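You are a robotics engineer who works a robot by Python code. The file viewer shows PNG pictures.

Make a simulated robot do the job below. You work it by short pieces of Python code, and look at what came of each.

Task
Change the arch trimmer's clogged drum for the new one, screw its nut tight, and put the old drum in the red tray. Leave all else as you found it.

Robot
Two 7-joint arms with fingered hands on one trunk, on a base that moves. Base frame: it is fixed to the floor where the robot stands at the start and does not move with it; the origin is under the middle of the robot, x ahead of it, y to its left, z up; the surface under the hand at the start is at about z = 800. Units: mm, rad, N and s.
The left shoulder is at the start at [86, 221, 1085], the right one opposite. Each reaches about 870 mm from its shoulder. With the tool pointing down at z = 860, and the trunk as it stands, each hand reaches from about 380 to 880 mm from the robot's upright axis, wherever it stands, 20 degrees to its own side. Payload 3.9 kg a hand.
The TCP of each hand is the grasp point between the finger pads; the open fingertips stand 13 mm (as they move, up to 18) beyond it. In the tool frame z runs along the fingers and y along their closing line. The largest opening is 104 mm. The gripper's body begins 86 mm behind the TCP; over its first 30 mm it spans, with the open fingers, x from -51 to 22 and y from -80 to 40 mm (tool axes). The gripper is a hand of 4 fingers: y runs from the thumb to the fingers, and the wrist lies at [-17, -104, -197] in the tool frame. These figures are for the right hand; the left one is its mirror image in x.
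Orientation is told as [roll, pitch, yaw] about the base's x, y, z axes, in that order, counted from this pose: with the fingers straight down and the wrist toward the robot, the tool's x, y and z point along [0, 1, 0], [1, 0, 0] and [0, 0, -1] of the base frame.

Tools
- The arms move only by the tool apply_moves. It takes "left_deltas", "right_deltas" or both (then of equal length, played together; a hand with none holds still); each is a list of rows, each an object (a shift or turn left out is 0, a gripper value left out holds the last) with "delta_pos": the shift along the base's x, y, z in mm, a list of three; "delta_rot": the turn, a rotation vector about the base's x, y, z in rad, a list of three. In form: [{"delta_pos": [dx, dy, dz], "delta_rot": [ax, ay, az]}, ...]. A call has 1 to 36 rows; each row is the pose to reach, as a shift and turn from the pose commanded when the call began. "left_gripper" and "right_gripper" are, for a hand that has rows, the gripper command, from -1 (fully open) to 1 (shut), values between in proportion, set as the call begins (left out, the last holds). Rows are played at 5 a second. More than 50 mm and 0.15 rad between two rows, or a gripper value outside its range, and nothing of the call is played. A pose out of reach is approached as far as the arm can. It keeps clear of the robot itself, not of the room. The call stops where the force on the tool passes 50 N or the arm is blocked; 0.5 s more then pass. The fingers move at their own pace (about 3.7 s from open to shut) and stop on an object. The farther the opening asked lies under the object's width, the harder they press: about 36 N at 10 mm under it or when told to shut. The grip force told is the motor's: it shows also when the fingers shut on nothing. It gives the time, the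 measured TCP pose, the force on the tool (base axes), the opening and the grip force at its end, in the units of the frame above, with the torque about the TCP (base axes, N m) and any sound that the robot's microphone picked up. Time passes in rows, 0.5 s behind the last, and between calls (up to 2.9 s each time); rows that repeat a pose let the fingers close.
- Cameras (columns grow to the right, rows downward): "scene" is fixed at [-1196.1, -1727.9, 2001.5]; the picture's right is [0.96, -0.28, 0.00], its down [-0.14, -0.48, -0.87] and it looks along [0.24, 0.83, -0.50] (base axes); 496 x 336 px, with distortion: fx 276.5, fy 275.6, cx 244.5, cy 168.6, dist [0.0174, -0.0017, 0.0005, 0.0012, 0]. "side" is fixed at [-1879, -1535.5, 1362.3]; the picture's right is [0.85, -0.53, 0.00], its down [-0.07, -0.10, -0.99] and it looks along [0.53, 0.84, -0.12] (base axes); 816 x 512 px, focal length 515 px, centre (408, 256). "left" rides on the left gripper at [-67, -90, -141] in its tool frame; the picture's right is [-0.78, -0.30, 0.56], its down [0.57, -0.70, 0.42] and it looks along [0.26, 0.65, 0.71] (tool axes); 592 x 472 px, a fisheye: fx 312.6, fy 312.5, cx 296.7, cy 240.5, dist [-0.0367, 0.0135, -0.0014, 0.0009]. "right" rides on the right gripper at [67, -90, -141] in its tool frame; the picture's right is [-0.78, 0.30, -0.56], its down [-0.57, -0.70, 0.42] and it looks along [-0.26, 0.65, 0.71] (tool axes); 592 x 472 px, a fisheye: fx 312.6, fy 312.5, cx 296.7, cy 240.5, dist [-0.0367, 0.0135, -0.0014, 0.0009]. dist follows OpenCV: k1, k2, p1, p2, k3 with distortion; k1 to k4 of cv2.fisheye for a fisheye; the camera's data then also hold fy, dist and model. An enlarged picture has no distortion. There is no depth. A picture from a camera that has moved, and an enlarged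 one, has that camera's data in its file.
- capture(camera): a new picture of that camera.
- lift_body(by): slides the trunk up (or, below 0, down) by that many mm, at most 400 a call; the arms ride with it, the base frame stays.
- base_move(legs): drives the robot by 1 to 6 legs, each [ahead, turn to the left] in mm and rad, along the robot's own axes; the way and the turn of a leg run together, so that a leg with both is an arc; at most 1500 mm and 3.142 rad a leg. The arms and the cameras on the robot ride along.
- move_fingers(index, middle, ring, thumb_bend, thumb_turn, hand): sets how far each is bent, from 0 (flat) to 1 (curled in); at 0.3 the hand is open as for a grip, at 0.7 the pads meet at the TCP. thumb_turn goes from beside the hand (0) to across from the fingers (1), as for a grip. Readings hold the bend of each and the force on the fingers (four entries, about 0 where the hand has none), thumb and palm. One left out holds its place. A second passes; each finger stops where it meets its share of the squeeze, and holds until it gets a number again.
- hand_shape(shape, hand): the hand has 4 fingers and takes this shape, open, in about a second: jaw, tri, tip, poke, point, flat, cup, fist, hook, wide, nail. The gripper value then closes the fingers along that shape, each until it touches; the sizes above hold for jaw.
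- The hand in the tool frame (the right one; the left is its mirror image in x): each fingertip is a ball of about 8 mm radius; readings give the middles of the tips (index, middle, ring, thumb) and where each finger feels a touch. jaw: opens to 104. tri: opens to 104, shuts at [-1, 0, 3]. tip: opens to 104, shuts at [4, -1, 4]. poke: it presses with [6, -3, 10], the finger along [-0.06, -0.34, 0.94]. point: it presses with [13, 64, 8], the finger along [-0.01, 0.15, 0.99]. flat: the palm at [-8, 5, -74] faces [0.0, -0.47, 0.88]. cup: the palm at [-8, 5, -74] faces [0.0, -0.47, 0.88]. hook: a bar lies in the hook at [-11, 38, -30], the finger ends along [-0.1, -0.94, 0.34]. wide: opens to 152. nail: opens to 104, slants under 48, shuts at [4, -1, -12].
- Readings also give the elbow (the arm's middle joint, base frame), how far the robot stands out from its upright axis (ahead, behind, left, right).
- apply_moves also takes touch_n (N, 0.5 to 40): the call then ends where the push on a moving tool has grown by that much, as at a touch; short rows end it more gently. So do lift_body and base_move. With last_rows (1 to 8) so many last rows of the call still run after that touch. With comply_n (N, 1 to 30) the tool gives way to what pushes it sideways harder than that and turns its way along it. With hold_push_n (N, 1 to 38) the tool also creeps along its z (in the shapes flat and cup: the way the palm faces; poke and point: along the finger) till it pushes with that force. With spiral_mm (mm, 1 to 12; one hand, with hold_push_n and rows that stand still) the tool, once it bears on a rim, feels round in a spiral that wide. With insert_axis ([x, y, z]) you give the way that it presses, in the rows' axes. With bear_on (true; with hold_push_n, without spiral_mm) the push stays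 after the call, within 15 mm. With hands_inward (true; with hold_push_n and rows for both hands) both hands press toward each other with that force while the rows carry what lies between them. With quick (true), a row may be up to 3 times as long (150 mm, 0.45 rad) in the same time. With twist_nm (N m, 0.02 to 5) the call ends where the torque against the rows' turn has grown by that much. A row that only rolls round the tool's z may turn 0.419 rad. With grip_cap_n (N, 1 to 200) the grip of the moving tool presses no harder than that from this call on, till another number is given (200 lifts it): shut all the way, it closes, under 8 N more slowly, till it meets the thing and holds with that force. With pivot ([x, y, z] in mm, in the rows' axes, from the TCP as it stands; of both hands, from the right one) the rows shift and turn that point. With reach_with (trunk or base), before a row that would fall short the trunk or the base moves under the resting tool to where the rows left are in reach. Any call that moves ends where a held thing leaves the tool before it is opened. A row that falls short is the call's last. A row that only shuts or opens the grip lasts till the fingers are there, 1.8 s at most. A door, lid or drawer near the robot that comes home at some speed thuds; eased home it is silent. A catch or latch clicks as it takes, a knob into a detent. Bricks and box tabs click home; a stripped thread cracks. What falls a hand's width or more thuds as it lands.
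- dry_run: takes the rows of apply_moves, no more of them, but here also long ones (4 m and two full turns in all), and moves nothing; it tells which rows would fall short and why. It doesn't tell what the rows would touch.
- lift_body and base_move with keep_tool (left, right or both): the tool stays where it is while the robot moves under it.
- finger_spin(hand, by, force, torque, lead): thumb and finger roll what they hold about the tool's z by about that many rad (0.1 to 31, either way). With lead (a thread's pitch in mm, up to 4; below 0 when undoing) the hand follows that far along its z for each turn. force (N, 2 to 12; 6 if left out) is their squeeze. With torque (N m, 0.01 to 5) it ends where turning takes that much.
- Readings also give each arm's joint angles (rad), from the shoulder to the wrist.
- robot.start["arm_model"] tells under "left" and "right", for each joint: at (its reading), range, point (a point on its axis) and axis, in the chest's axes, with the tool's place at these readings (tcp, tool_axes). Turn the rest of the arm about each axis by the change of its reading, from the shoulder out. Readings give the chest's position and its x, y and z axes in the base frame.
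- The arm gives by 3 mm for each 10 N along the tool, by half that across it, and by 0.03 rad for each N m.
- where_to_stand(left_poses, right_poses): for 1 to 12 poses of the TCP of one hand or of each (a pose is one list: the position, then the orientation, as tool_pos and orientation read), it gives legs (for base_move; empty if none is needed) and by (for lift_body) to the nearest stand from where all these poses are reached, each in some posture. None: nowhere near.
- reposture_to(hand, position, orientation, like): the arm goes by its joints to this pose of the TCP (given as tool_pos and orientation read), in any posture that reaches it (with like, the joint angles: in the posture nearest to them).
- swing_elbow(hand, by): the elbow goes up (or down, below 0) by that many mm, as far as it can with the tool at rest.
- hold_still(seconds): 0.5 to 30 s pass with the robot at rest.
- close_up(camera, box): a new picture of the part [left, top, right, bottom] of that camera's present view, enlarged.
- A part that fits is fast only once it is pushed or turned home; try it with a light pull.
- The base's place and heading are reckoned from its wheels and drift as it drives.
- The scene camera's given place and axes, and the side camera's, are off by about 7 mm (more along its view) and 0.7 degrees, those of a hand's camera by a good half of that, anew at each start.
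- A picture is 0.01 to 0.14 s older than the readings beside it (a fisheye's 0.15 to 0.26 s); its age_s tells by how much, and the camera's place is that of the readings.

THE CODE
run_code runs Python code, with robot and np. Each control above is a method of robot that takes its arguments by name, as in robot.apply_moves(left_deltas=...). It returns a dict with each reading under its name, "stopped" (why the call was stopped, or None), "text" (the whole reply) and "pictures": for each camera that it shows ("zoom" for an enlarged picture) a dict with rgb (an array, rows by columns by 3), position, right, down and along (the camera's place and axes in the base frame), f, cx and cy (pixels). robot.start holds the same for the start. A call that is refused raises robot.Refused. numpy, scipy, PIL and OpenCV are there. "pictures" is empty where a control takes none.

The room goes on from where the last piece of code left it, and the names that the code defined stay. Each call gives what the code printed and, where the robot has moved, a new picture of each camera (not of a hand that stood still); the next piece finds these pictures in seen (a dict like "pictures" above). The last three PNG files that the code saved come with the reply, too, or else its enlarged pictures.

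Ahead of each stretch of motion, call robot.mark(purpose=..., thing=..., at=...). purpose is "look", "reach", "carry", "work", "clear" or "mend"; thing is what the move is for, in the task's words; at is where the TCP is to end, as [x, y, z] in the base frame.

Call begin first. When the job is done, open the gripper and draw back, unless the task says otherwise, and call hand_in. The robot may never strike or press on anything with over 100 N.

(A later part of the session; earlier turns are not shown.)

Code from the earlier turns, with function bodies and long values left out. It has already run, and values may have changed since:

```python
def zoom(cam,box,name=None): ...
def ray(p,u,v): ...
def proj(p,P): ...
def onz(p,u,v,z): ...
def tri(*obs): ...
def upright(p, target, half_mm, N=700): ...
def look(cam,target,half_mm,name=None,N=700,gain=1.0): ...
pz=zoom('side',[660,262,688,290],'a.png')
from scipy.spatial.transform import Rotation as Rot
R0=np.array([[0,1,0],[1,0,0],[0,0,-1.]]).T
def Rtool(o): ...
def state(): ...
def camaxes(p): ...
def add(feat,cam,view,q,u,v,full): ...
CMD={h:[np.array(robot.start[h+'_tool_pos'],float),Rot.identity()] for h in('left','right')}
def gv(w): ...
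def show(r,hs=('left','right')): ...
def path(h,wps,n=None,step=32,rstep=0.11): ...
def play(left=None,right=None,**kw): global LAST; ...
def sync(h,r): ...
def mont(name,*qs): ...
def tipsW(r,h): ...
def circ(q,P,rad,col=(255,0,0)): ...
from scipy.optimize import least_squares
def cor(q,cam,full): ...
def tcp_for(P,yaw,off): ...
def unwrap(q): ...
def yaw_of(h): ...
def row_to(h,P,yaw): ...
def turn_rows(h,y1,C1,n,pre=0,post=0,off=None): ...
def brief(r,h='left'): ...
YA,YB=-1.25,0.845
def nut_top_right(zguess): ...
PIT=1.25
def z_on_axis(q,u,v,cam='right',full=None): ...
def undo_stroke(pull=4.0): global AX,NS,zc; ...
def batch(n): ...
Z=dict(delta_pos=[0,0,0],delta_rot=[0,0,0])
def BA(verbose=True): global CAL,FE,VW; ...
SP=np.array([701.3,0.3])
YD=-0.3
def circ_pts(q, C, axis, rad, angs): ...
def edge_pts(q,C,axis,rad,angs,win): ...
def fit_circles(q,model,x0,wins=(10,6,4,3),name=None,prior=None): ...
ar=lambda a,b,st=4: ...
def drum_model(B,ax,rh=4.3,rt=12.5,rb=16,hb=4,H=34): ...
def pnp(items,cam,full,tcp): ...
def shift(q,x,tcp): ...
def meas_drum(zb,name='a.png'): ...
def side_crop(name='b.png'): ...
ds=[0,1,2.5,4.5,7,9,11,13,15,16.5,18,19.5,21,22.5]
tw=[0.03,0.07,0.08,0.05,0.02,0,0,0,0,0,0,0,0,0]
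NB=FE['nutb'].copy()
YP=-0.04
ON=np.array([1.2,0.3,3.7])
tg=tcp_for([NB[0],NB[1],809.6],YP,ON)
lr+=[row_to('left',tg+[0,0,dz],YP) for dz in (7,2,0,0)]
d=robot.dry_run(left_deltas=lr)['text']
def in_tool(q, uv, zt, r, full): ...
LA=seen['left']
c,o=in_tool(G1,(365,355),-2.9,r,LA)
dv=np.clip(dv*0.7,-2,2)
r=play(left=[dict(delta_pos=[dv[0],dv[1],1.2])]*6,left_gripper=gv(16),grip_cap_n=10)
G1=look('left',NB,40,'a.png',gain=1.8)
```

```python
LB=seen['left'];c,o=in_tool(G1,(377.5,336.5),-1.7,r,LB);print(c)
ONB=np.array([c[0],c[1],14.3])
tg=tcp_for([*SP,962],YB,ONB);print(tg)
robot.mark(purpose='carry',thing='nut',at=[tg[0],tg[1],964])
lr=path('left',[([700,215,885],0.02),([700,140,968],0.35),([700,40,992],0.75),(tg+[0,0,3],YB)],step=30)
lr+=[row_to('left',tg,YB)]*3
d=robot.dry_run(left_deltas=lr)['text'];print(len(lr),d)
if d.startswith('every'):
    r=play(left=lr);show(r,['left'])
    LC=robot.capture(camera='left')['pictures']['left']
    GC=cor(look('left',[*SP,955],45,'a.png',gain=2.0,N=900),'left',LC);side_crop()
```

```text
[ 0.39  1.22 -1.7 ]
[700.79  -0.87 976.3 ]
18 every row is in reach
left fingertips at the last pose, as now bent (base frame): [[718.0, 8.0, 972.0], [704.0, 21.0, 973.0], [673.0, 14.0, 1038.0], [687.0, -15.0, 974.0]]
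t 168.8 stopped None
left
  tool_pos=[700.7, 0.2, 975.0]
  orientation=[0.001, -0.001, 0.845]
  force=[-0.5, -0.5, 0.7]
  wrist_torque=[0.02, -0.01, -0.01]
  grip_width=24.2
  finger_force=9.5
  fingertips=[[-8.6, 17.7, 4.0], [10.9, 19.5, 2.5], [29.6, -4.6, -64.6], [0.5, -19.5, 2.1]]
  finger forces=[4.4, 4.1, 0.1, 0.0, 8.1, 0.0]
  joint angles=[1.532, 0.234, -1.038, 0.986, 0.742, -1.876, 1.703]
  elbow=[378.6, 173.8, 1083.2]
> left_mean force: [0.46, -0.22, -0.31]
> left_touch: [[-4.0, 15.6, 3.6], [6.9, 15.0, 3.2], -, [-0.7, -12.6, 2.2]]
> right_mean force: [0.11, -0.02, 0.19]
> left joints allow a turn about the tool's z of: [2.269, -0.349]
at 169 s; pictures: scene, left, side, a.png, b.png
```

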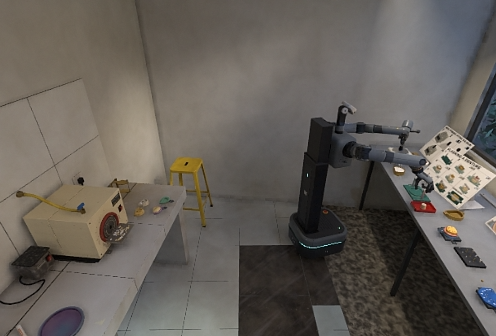

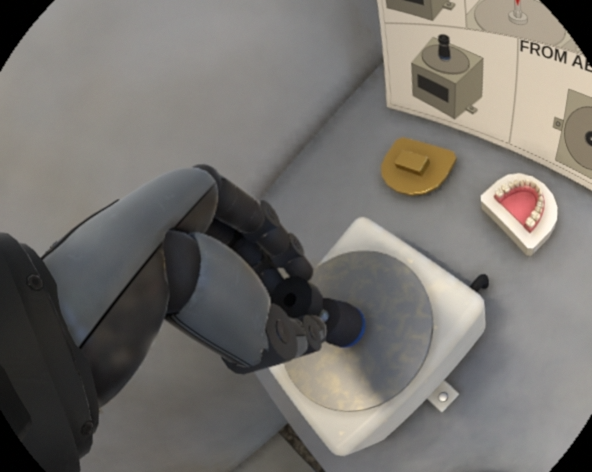

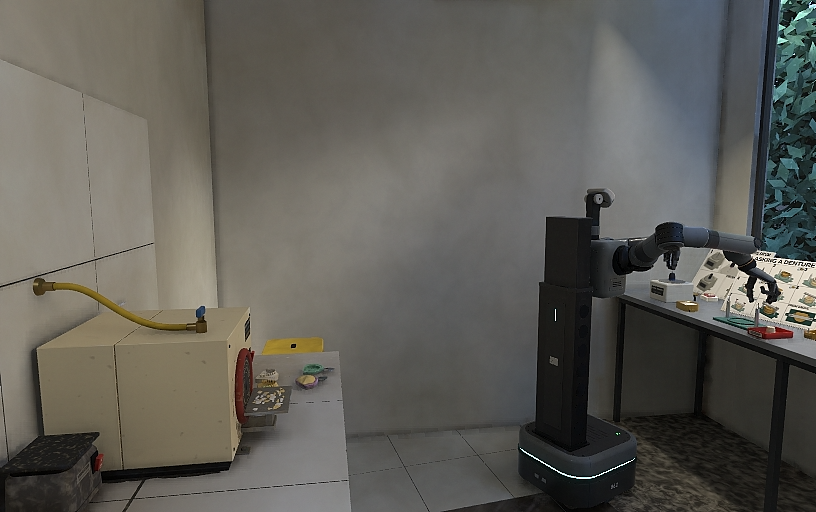

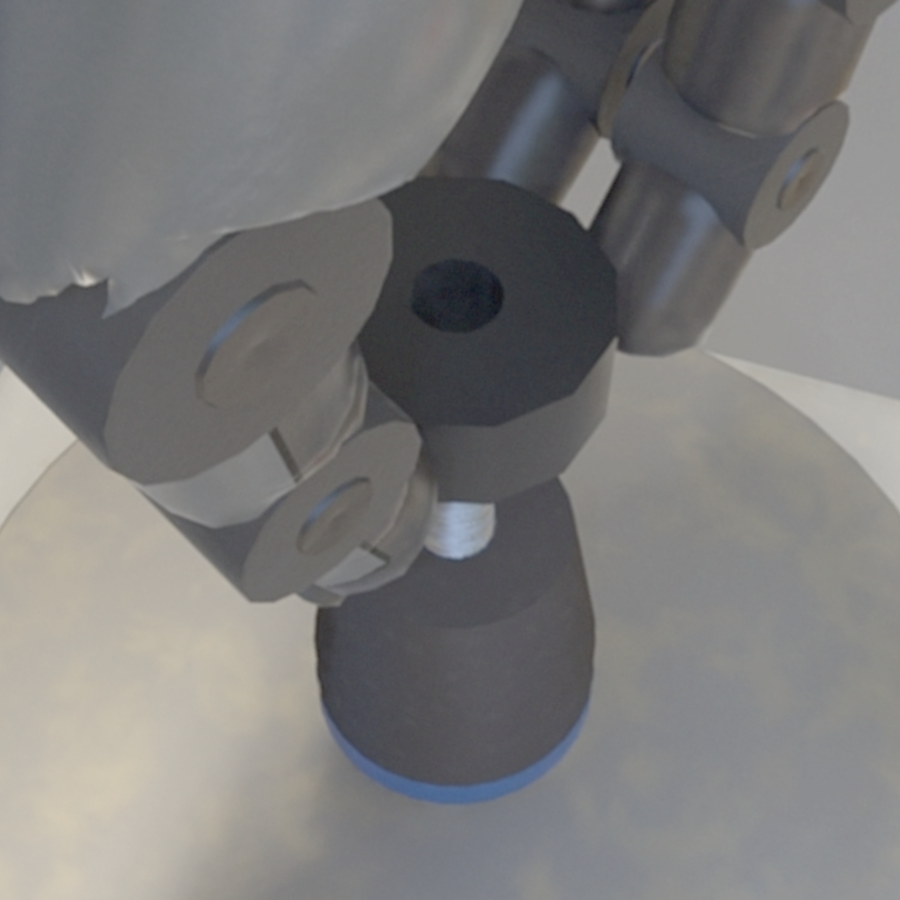

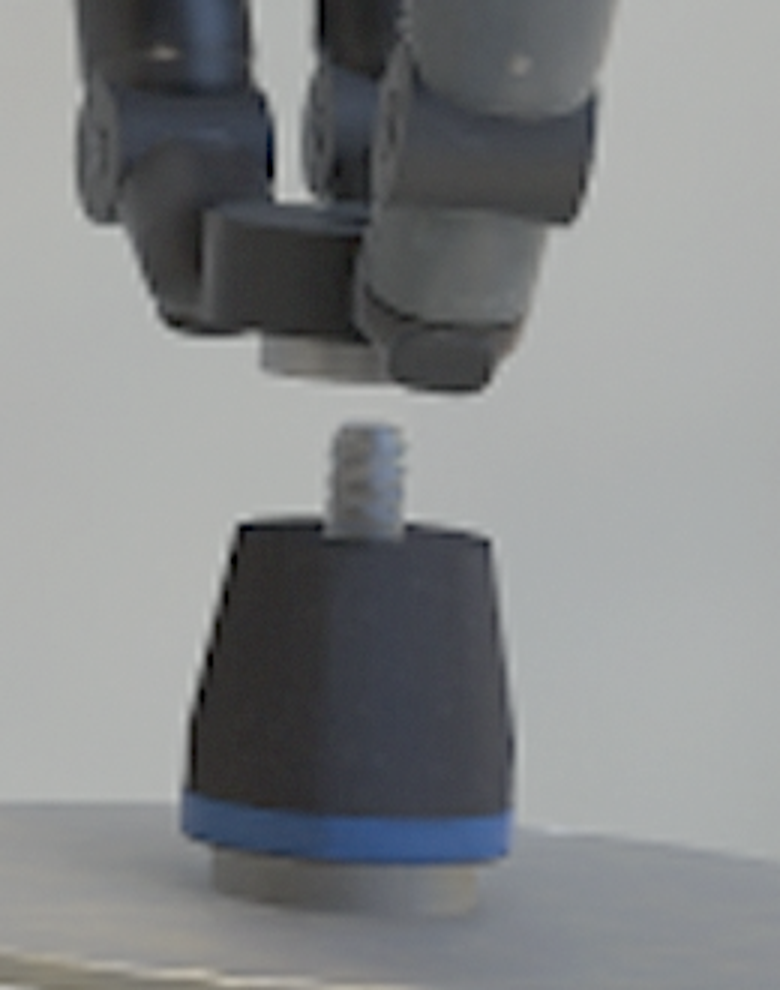

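```python
Pn=onz(GC,457.5,295.5,977.3);print('nut top',Pn)
x,e,o1=fit_circles(GC,lambda x:[([x[0],x[1],909.3],[0,0,1],16.2,ar(-70,70,3)),([x[0],x[1],913.9],[0,0,1],16.2,ar(-70,70,3))],onz(GC,455.5,680,909.3)[:2],wins=(8,6,4,3));print('drum foot',x,e)
x2,e,o1=fit_circles(GC,lambda x:[([x[0],x[1],943.2],[0,0,1],12.5,ar(-30,110,3))],onz(GC,458,524,943.2)[:2],wins=(8,6,4,3));print('drum top',x2,e)
GN=cor(look('left',Pn-[0,0,4],22,gain=2.4,N=900),'left',LC);mont('a.png',GN,o1)
```

```text
nut top [701.61   1.88 977.3 ]
drum foot [701.23  -0.01] 0.2512915611292
drum top [701.1   -0.35] 0.5598870436320617
at 169 s; pictures: a.png
```

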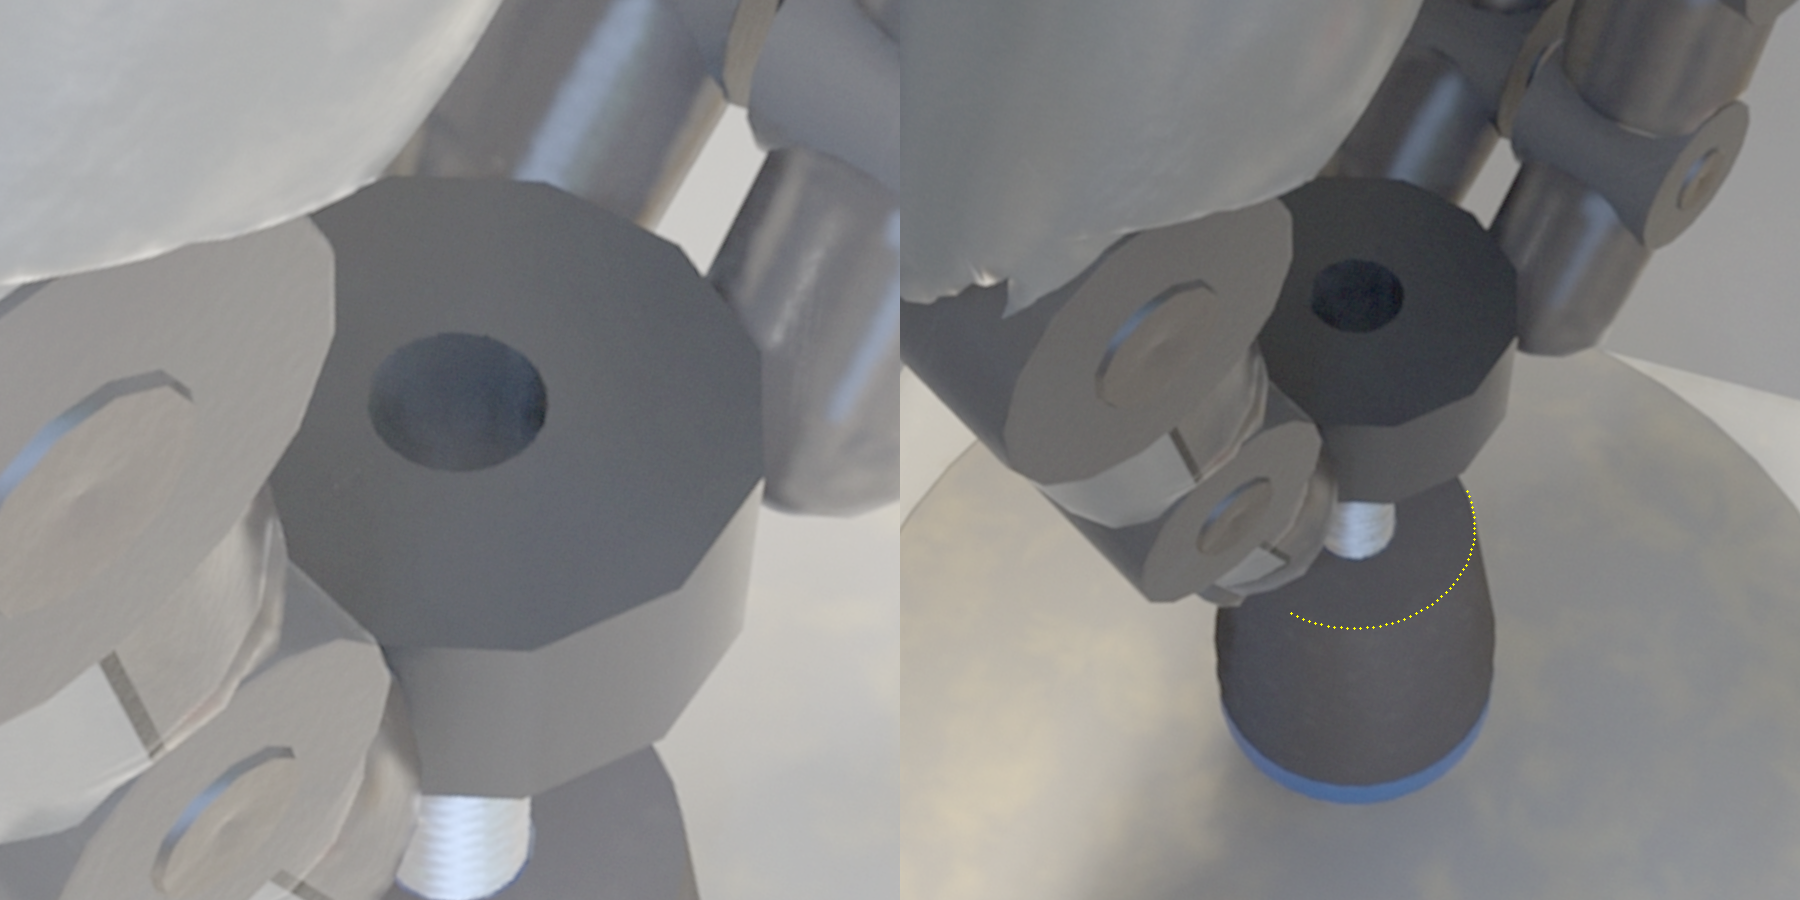

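```python
top=[(385,177),(546,182),(679,246),(762,350),(765,477),(682,587),(534,650)];bot={6:(524,797),5:(665,737),4:(742,632)}
def nutpts(x,k,h):
    a=x[5]-k*np.pi/6;return x[:3]+Rot.from_rotvec([x[3],x[4],0]).apply([15*np.cos(a),15*np.sin(a),-h])
def f(x):
    o=[proj(GN,nutpts(x,k,0))[0]-uv for k,uv in enumerate(top)]+[proj(GN,nutpts(x,k,12))[0]-uv for k,uv in bot.items()]+[proj(GN,x[:3])[0]-(458,400.5)]
    return np.ravel(o)
s=least_squares(f,[*Pn,0,0,np.radians(99)],x_scale='jac');print(s.x[:3],np.degrees(s.x[3:]),np.abs(s.fun).max())
```

```text
[701.52   2.22 976.87] [-0.7   1.59 98.49] 3.5879551923625286
at 169 s; pictures: none, as the robot has not moved
```

```python
piv=(np.array([701.15,1.85,961.2])-np.array([700.7,0.2,975.3])).tolist()
robot.mark(purpose='carry',thing='nut',at=[700.5,-2,963])
ds=[1.5,3.2,4.8,6.3,7.8,9.2,10.5,11.7,12.8,13.9,15,16]
rows=[dict(delta_pos=[0.1*k,-2.1*k,-d],delta_rot=[0.010*k,-0.022*k,0]) for d,k in zip(ds,[0.7]+[1]*11)]
r=play(left=rows,touch_n=3,pivot=piv);sync('left',r);show(r,['left'])
G1=look('left',[*SP,950],45,'a.png',gain=1.8);side_crop()
```

```text
t 171.5 stopped stopped in row 11 (left hand): the force on the tool changed by as much as was asked; the commanded pose now lies on the row's line, as far along as the tool got
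left
  tool_pos=[701.2, -2.6, 963.3]
  orientation=[-0.007, -0.021, 0.846]
  force=[0.2, 0.5, 0.7]
  wrist_torque=[0.04, 0.0, -0.02]
  grip_width=23.8
  finger_force=10.4
  fingertips=[[-8.3, 19.0, 4.3], [10.6, 18.6, 3.7], [29.6, -4.6, -64.6], [-0.7, -19.4, 1.5]]
  finger forces=[4.9, 4.7, 0.1, 0.0, 7.9, 0.0]
  joint angles=[1.508, 0.23, -1.052, 1.007, 0.714, -1.868, 1.728]
  elbow=[375.7, 175.7, 1079.0]
> left_touch: [[-4.0, 15.5, 3.0], [6.9, 14.9, 3.5], -, [-1.1, -12.4, 2.0]]
> left joints allow a turn about the tool's z of: [2.443, -0.349]
> stopped in row 11 (left hand): the force on the tool changed by as much as was asked; the commanded pose now lies on the row's line, as far along as the tool got
at 172 s; pictures: scene, left, side, a.png, b.png
```

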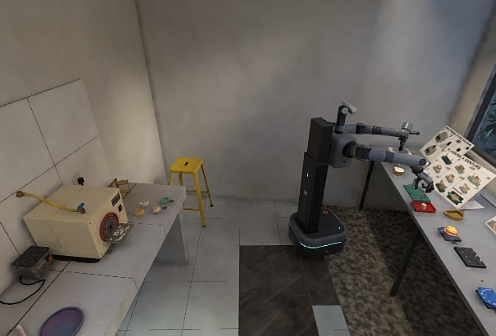

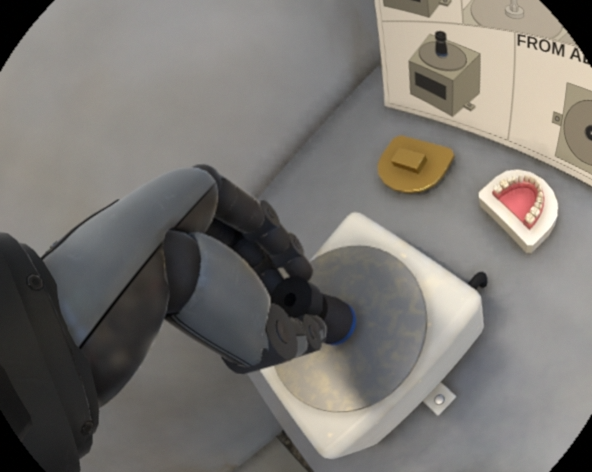

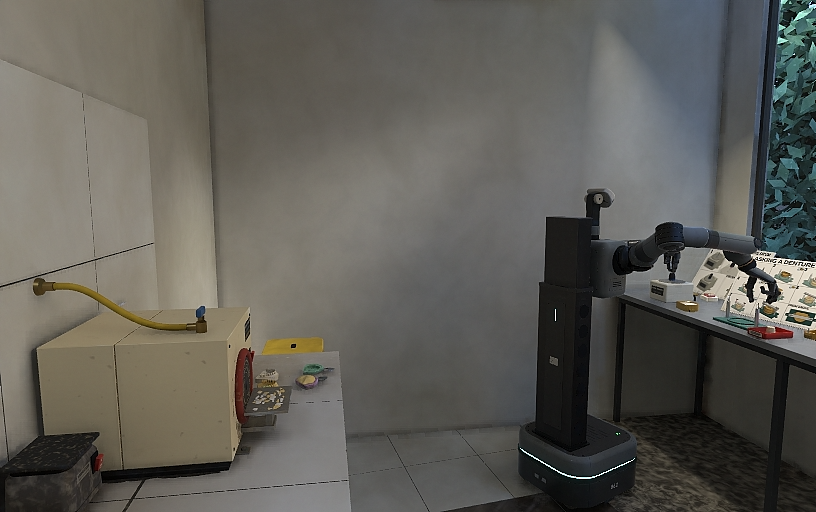

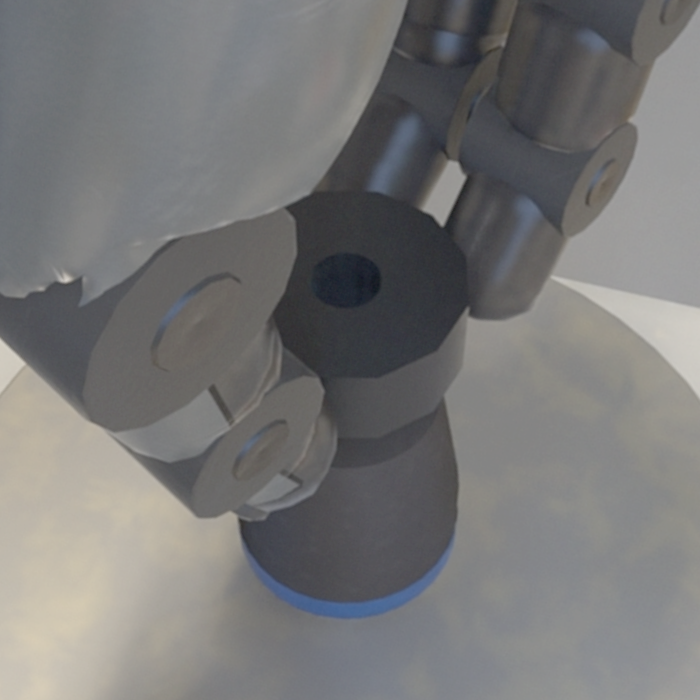

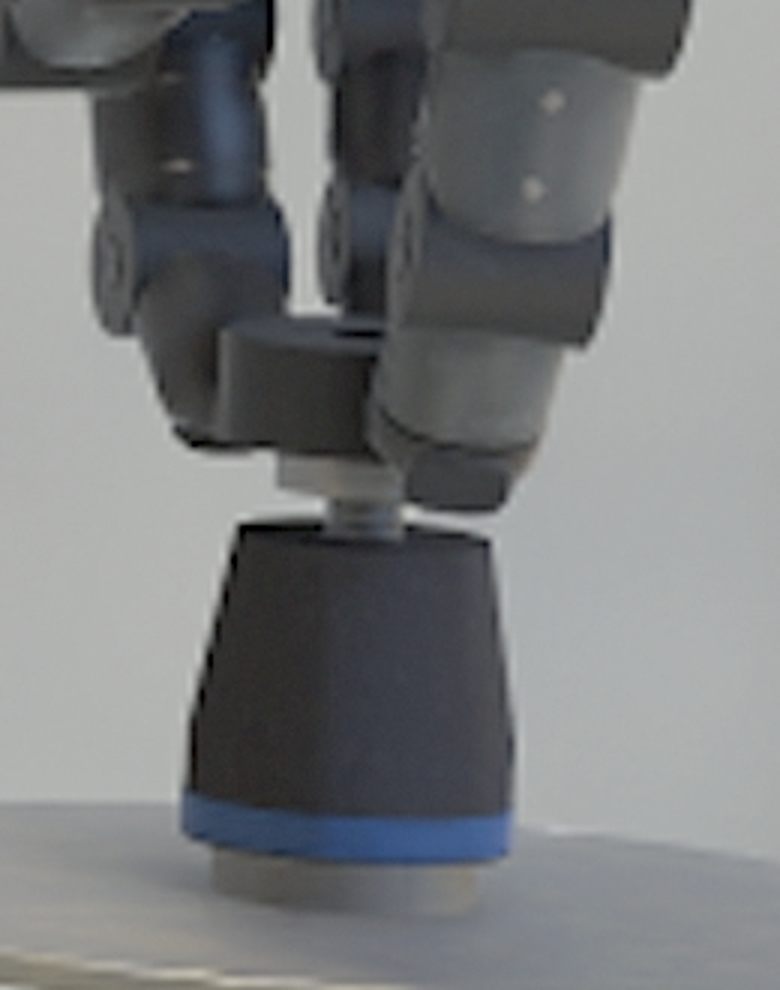

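```python
robot.mark(purpose='work',thing='nut',at=[701,0,957])
n=12;rows=[]
for i in range(1,n+1):
    t=i/n;e=0.55*t+0.45*(3*t*t-2*t**3)
    rows.append(dict(delta_pos=[0,0,-(1.3+0.42*e)],delta_rot=[0,0,-2.095*e]))
rows+=[rows[-1]]
r=play(left=rows,pivot=[0.5,1.6,0],twist_nm=0.3);sync('left',r);show(r,['left'])
G1=look('left',[*SP,950],45,'a.png',gain=1.8);side_crop()
```

```text
t 174.3 stopped None
left
  tool_pos=[698.3, -0.4, 961.9]
  orientation=[-0.009, -0.028, -1.257]
  force=[-3.0, 2.2, 2.3]
  wrist_torque=[0.02, 0.01, 0.0]
  grip_width=22.8
  finger_force=9.7
  fingertips=[[-8.9, 18.0, 3.4], [11.4, 18.7, 3.5], [29.6, -4.6, -64.6], [-0.3, -19.7, 3.4]]
  finger forces=[4.0, 4.9, 0.0, 0.0, 9.5, 0.0]
  joint angles=[1.374, 0.49, -0.745, 1.056, 1.543, -1.34, -0.517]
  elbow=[375.0, 262.3, 1071.9]
> left_touch: [[-3.8, 14.3, 2.9], [7.7, 14.4, 3.3], -, [-1.3, -14.2, 3.4]]
> left joints allow a turn about the tool's z of: [0.349, -2.443]
at 174 s; pictures: scene, left, side, a.png, b.png
```

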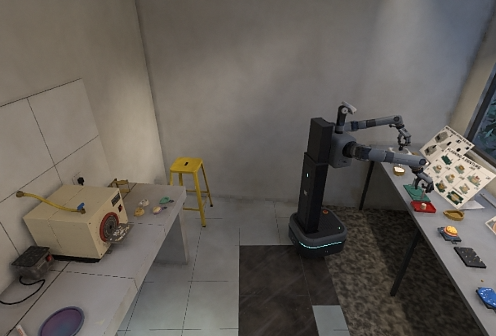

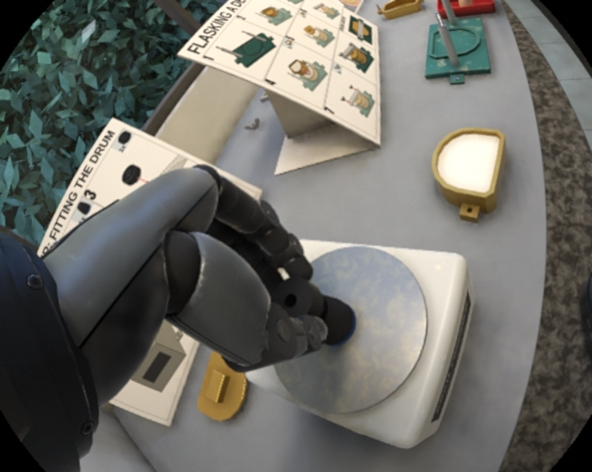

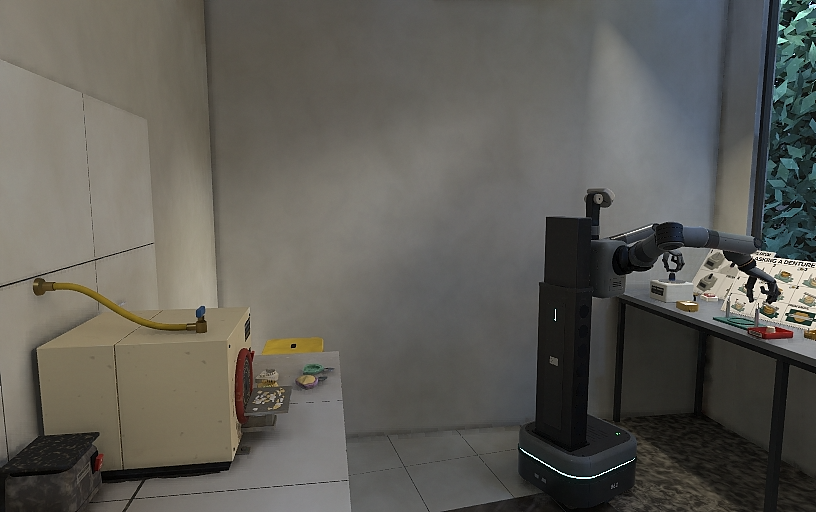

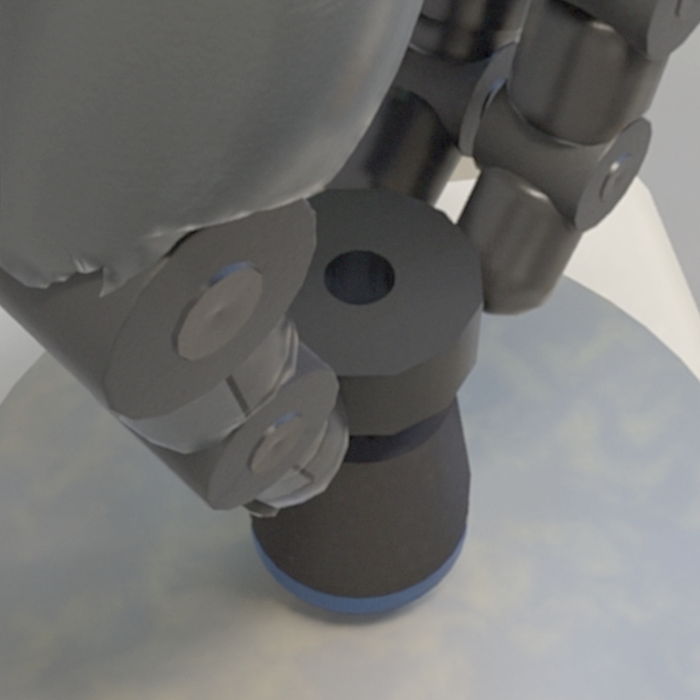

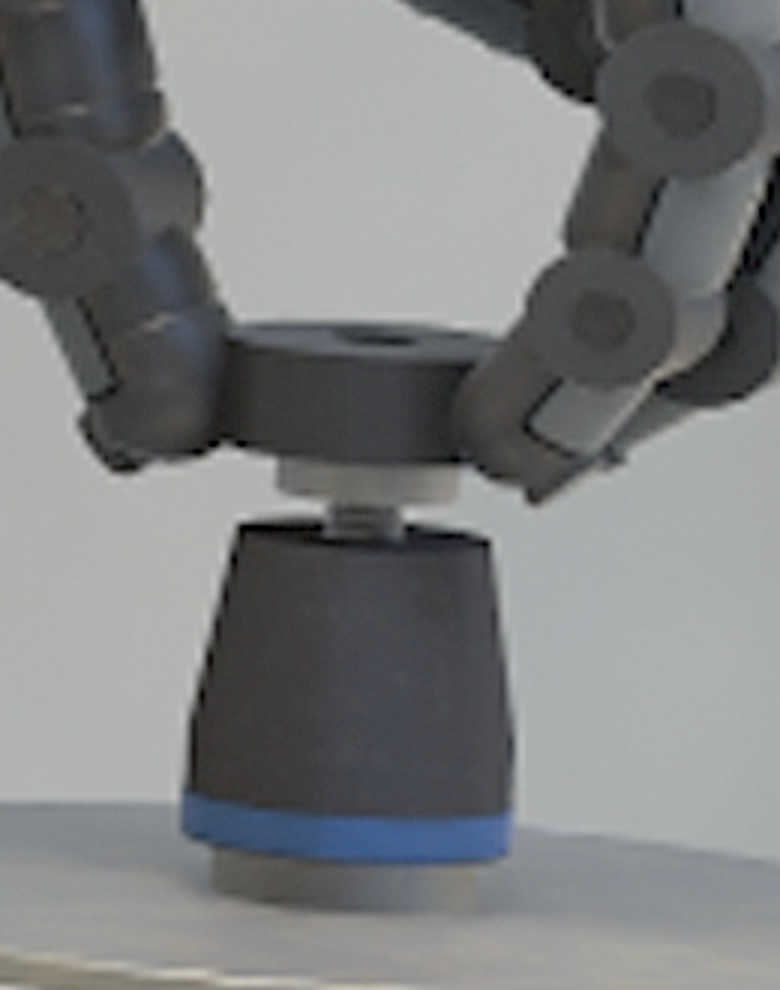

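```python
def top_edge(z):
    g=z['rgb'].astype(float).mean(2);u0=int(383+z['cx']+3848);v0=int(153+z['cy']+64)
    col=g[v0-25:v0+8,u0-10:u0+11].mean(1);hi=col[:5].mean();d=-np.gradient(col);k=d.argmax();w=d[k-3:k+4].clip(0)
    return v0-25+(np.arange(k-3,k+4)@w)/w.sum()-z['cy']
V0=top_edge(pz)
def gap(): return (V0-top_edge(zoom('side',[662,258,686,282])))*0.33
g=gap();print('gap',g)
AX=np.array([700.1,-0.4]);OFF=np.array([1.5,0.9,3.4]);zc=953.6+g
CMD['left'][0]=CMD['left'][0]+np.array([0.45,-0.33,-0.7])
def turn_rows(h,y1,C1,n,pre=0,post=0):
    p0,r0=CMD[h];y0=yaw_of(h);tilt=(r0*Rot.from_euler('z',-y0)).as_rotvec()
    C0=p0+r0.as_matrix()@R0@OFF
    rows=[Z]*pre
    for i in range(1,n+1):
        t=i/n;e=0.55*t+0.45*(3*t*t-2*t**3);R=Rot.from_rotvec(tilt*(1-e))*Rot.from_euler('z',y0+(y1-y0)*e)
        P=C0+(np.array(C1)-C0)*e-R.as_matrix()@R0@OFF
        rows.append(dict(delta_pos=(P-p0).tolist(),delta_rot=(R*r0.inv()).as_rotvec().tolist()))
    return rows+[rows[-1]]*post
Minv2=np.array([[1.5,0.866],[-0.866,1.5]])/3
def do_stroke():
    global zc,AX
    r=play(left=turn_rows('left',YB,[*AX,zc],8,pre=2),left_gripper=gv(37));brief(r)
    if r['stopped']: return r,None
    zc-=PIT/3
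    r=play(left=turn_rows('left',YA,[*AX,zc-0.6],9,pre=3),left_gripper=gv(16),grip_cap_n=10,twist_nm=0.2);brief(r)
    F=np.array(r['left_force']);g=gap()
    if not r['stopped']: AX=AX+0.4*(Minv2@F[:2])/3
    print('    gap',round(g,2),r['left_finger forces'],AX)
    return r,g
for i in range(4):
    g0=g;r,g=do_stroke()
    if r['stopped'] or g0-g<0.15: break
G1=look('left',[*SP,950],45,'a.png',gain=1.8);side_crop()
```

```text
gap 4.41337192969994
177.7 None tcp [700.7, -0.3, 961.4] [0.001, 0.004, 0.857] mid [703.4   -3.45 958.2 ] w 37.9 gf 0.0 F [-0.3, 0.4, -0.2] Tz 0.01 []
181.6 None tcp [698.2, -0.3, 961.0] [0.001, 0.001, -1.244] mid [693.65  -1.2  957.7 ] w 21.4 gf 7.0 F [-0.7, -0.6, 0.5] Tz 0.07 []
    gap 4.03 [3.2, 5.5, 0.0, 0.0, 8.4, 0.0] [700.03  -0.41]
184.9 None tcp [700.9, -1.1, 961.2] [0.001, 0.009, 0.854] mid [704.04  -3.81 958.1 ] w 36.6 gf 0.0 F [0.9, 0.4, -0.3] Tz 0.0 []
188.6 None tcp [698.4, 0.1, 960.7] [0.003, 0.002, -1.246] mid [694.14  -0.38 956.89] w 19.6 gf 10.1 F [2.0, -1.2, -0.2] Tz 0.04 []
    gap 3.55 [5.1, 5.6, 0.0, 0.0, 8.1, 0.1] [700.12  -0.57]
192.0 None tcp [701.3, -0.2, 961.4] [-0.002, 0.002, 0.853] mid [704.52  -3.75 957.91] w 37.3 gf 0.1 F [-0.5, -0.2, 0.2] Tz 0.01 []
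195.8 None tcp [697.6, 0.3, 960.4] [-0.001, 0.003, -1.245] mid [692.6   -0.06 957.56] w 22.7 gf 6.6 F [-0.7, -0.9, -0.1] Tz 0.03 []
    gap 3.34 [3.5, 4.9, 0.0, 0.1, 7.3, 0.0] [700.04  -0.6 ]
199.1 None tcp [702.6, -1.7, 960.9] [-0.001, 0.003, 0.852] mid [705.25  -4.9  957.41] w 37.8 gf 0.1 F [0.3, 0.1, -0.4] Tz 0.02 []
202.7 None tcp [696.8, -1.3, 959.1] [0.003, 0.004, -1.242] mid [692.09  -0.78 956.6 ] w 23.1 gf 9.9 F [-2.0, -0.6, 0.3] Tz 0.05 []
    gap 2.66 [3.6, 4.7, 0.0, 0.1, 8.2, 0.0] [699.88  -0.57]
at 203 s; pictures: scene, side, a.png, b.png
```

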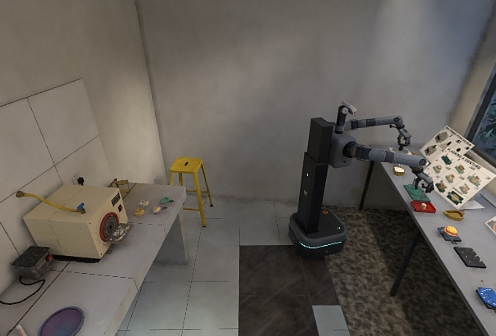

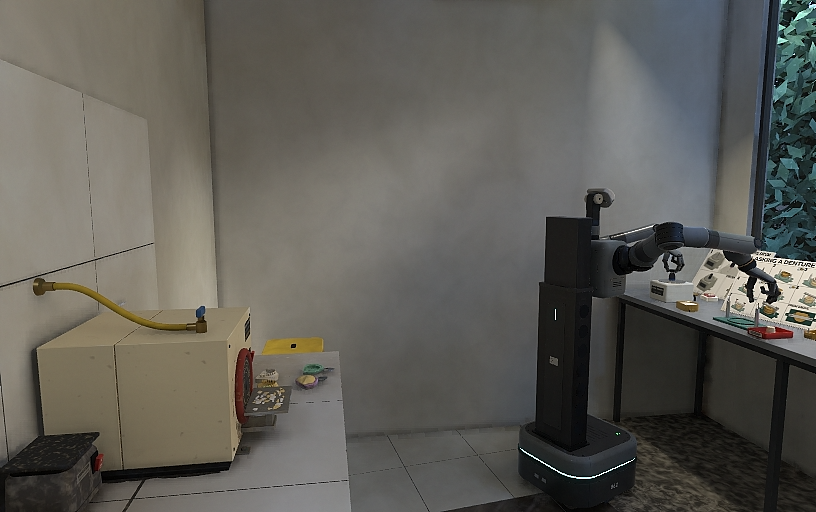

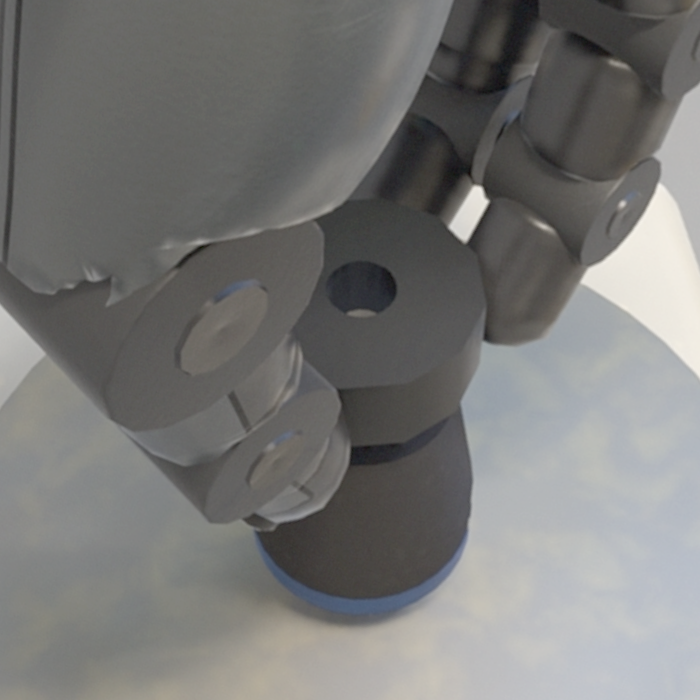

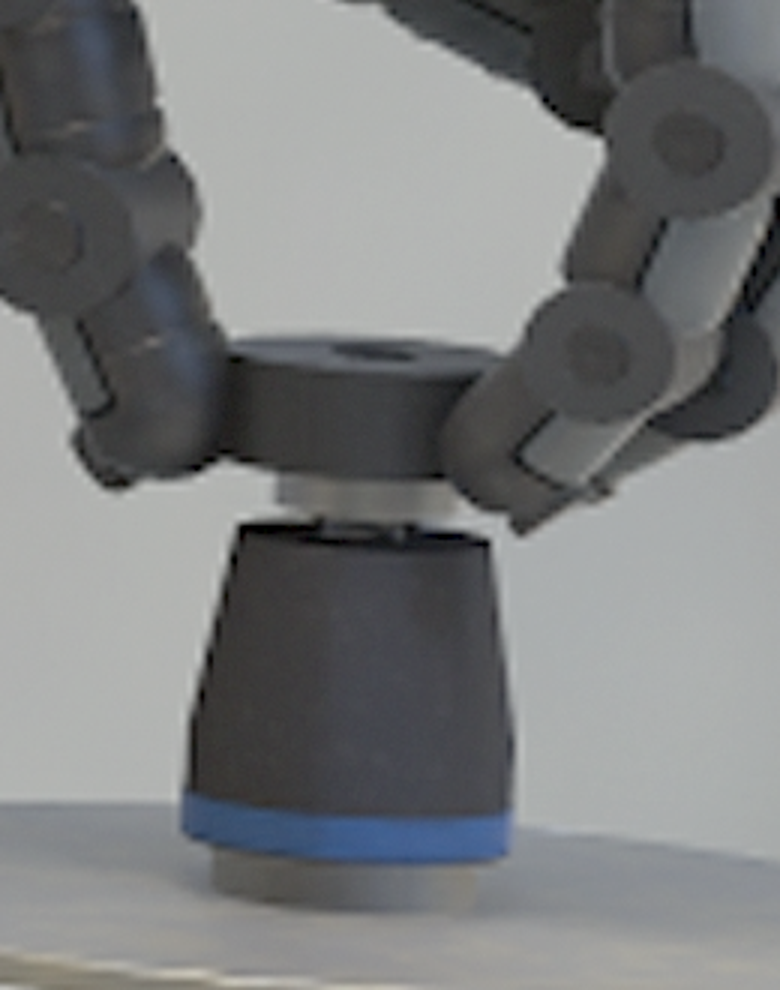

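```python
zc+=0.6
for i in range(7):
    g0=g;r,g=do_stroke()
    if r['stopped'] or g<0.35 or r['left_wrist_torque'][2]>0.12: break
G1=look('left',[*SP,950],45,'a.png',gain=1.8);side_crop()
```

```text
206.0 None tcp [700.6, -1.8, 961.5] [-0.001, 0.003, 0.854] mid [703.58  -5.01 958.06] w 37.4 gf 0.1 F [-0.1, 1.0, 0.3] Tz -0.03 []
209.9 None tcp [699.1, -0.5, 960.1] [-0.002, 0.001, -1.247] mid [695.55  -1.27 957.26] w 23.0 gf 9.8 F [0.6, 1.6, 0.7] Tz -0.01 []
    gap 2.61 [4.2, 4.5, 0.0, 0.0, 8.9, 0.0] [699.98  -0.48]
213.2 None tcp [700.8, -2.9, 959.8] [-0.004, 0.004, 0.852] mid [704.15  -6.31 956.17] w 37.0 gf 0.0 F [-0.1, 0.0, -0.4] Tz 0.0 []
217.1 None tcp [697.0, 0.3, 961.0] [0.002, -0.001, -1.247] mid [692.71   0.23 957.54] w 22.1 gf 9.7 F [-3.2, -0.5, 0.2] Tz 0.0 []
    gap 1.8 [3.1, 4.7, 0.1, 0.0, 9.0, 0.0] [699.75  -0.39]
220.4 None tcp [701.3, -1.7, 959.8] [-0.005, 0.002, 0.853] mid [703.94  -4.94 956.12] w 36.7 gf 0.0 F [-0.1, 0.4, -0.9] Tz 0.0 []
223.8 None tcp [699.0, 0.7, 958.6] [0.003, 0.004, -1.243] mid [694.77   0.12 955.69] w 22.1 gf 10.0 F [-4.3, 0.5, 0.2] Tz 0.07 []
    gap 1.72 [4.5, 3.1, 0.0, 0.0, 9.3, 0.0] [699.48  -0.19]
227.9 None tcp [701.2, -0.9, 959.1] [0.005, 0.001, 0.849] mid [703.94  -4.65 955.73] w 36.3 gf 0.1 F [0.2, 0.9, 0.4] Tz 0.02 []
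231.3 None tcp [697.7, -1.3, 959.8] [0.001, -0.001, -1.241] mid [693.45  -1.38 956.34] w 20.8 gf 9.9 F [-0.3, -1.6, 0.8] Tz 0.05 []
    gap 1.02 [5.2, 5.4, 0.1, 0.1, 8.9, 0.0] [699.4   -0.29]
235.0 None tcp [700.6, -2.3, 958.0] [0.005, 0.004, 0.854] mid [703.74  -6.51 955.38] w 37.2 gf 0.0 F [-0.4, -0.3, 0.7] Tz 0.01 []
238.5 None tcp [698.1, -0.2, 957.6] [-0.003, 0.001, -1.244] mid [693.82  -0.85 954.06] w 21.5 gf 10.0 F [-0.7, -1.2, -0.1] Tz 0.05 []
    gap 0.9 [3.8, 5.5, 0.0, 0.0, 8.8, 0.1] [699.31  -0.34]
241.8 None tcp [700.9, -1.7, 958.7] [-0.001, 0.003, 0.855] mid [703.94  -5.75 955.56] w 37.8 gf 0.1 F [0.7, -0.1, -0.5] Tz 0.02 []
245.2 None tcp [698.3, 0.6, 957.2] [-0.003, 0.001, -1.242] mid [693.52  -0.76 954.12] w 22.9 gf 10.1 F [-0.7, 0.8, 0.7] Tz 0.05 []
    gap 0.32 [4.3, 4.6, 0.1, 0.0, 9.0, 0.0] [699.29  -0.26]
at 245 s; pictures: scene, side, a.png, b.png
```

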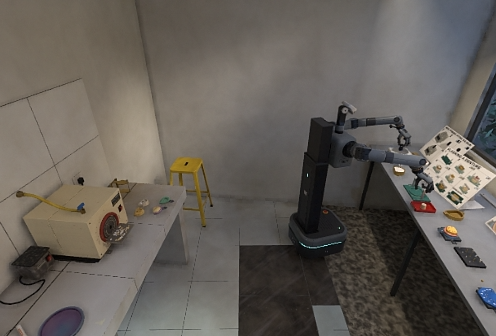

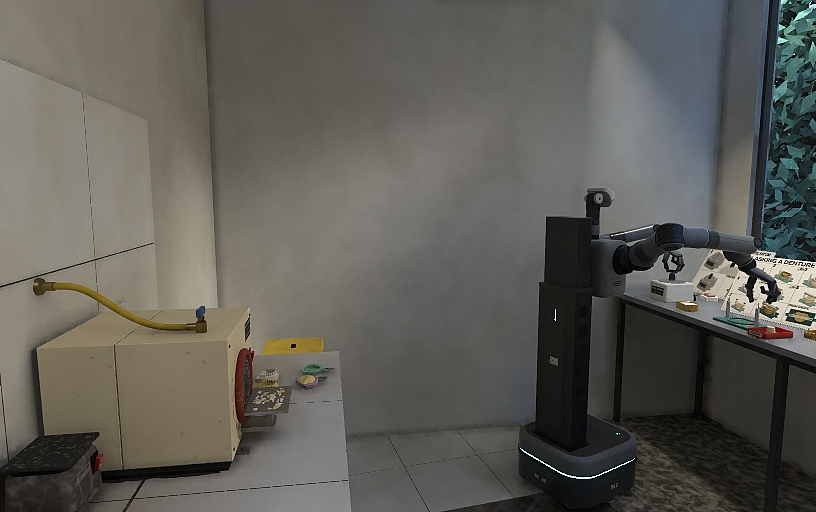

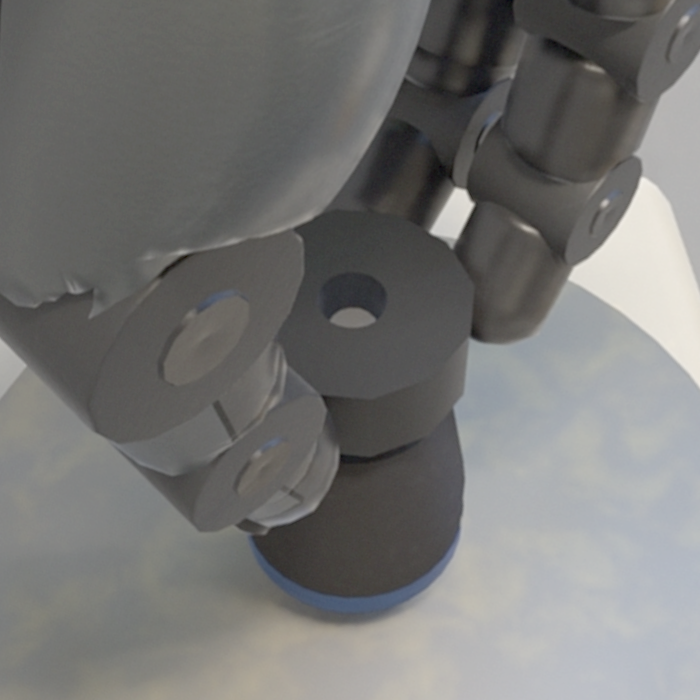

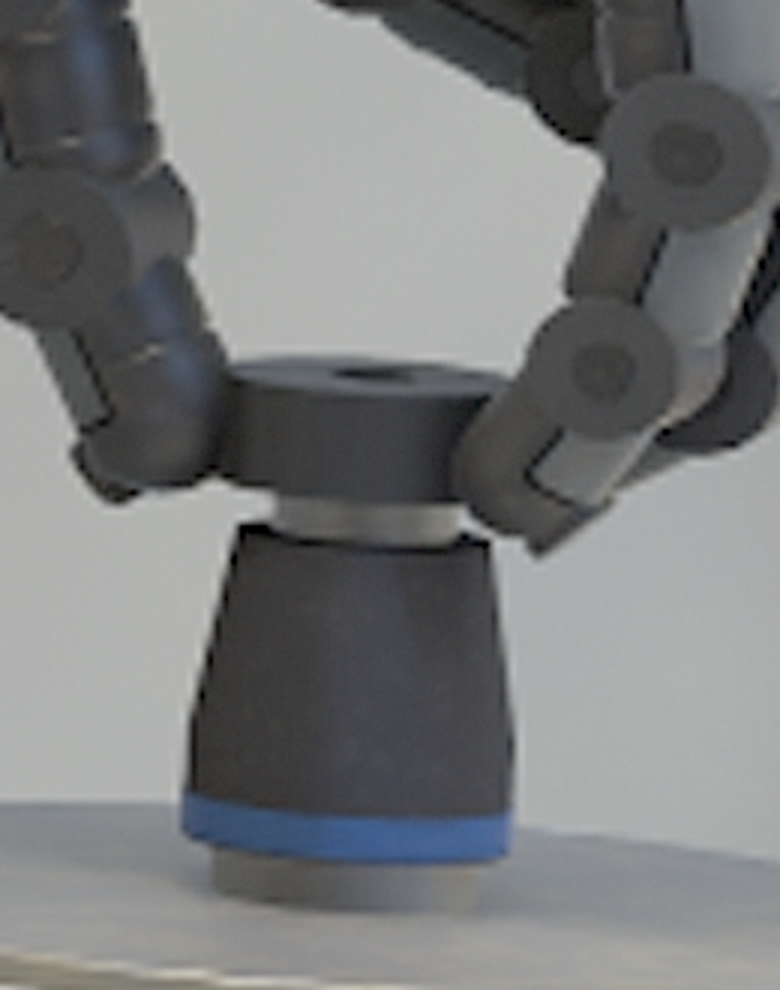

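```python
r=play(left=turn_rows('left',YB,[*AX,zc],8,pre=2),left_gripper=gv(37));brief(r)
zc-=0.3
r=play(left=turn_rows('left',YA,[*AX,zc-0.3],20,pre=4),left_gripper=gv(10),grip_cap_n=28,twist_nm=0.35);show(r,['left']);print('gap',gap())
def nut_view(name):
    full=robot.capture(camera='left')['pictures']['left']
    return cor(look('left',[*SP,957],22,name,gain=2.2,N=800),'left',full)
GT1=nut_view('a.png');side_crop()
```

```text
248.6 None tcp [700.1, -1.1, 958.7] [-0.003, 0.003, 0.857] mid [703.61  -4.55 955.32] w 38.1 gf 0.1 F [0.4, -0.1, 0.1] Tz -0.01 []
t 254.5 stopped None
left
  tool_pos=[697.5, -0.3, 957.0]
  orientation=[0.002, -0.002, -1.242]
  force=[-2.4, -1.8, 0.2]
  wrist_torque=[-0.07, 0.0, 0.01]
  grip_width=16.4
  finger_force=23.4
  fingertips=[[-8.0, 16.4, 3.9], [10.1, 18.1, 3.5], [29.9, -5.2, -65.1], [0.7, -19.4, 2.2]]
  finger forces=[10.1, 13.3, 0.0, 0.0, 22.9, 0.0]
  joint angles=[1.447, 0.565, -0.942, 1.082, 1.688, -1.244, -0.49]
  elbow=[378.4, 271.5, 1092.5]
> left_touch: [[-5.3, 12.3, 5.1], [10.1, 13.6, 4.2], -, [2.7, -13.0, 2.9]]
> left joints allow a turn about the tool's z of: [0.349, -2.443]
gap 0.029408000512170532
at 254 s; pictures: scene, left, side, a.png, b.png
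```

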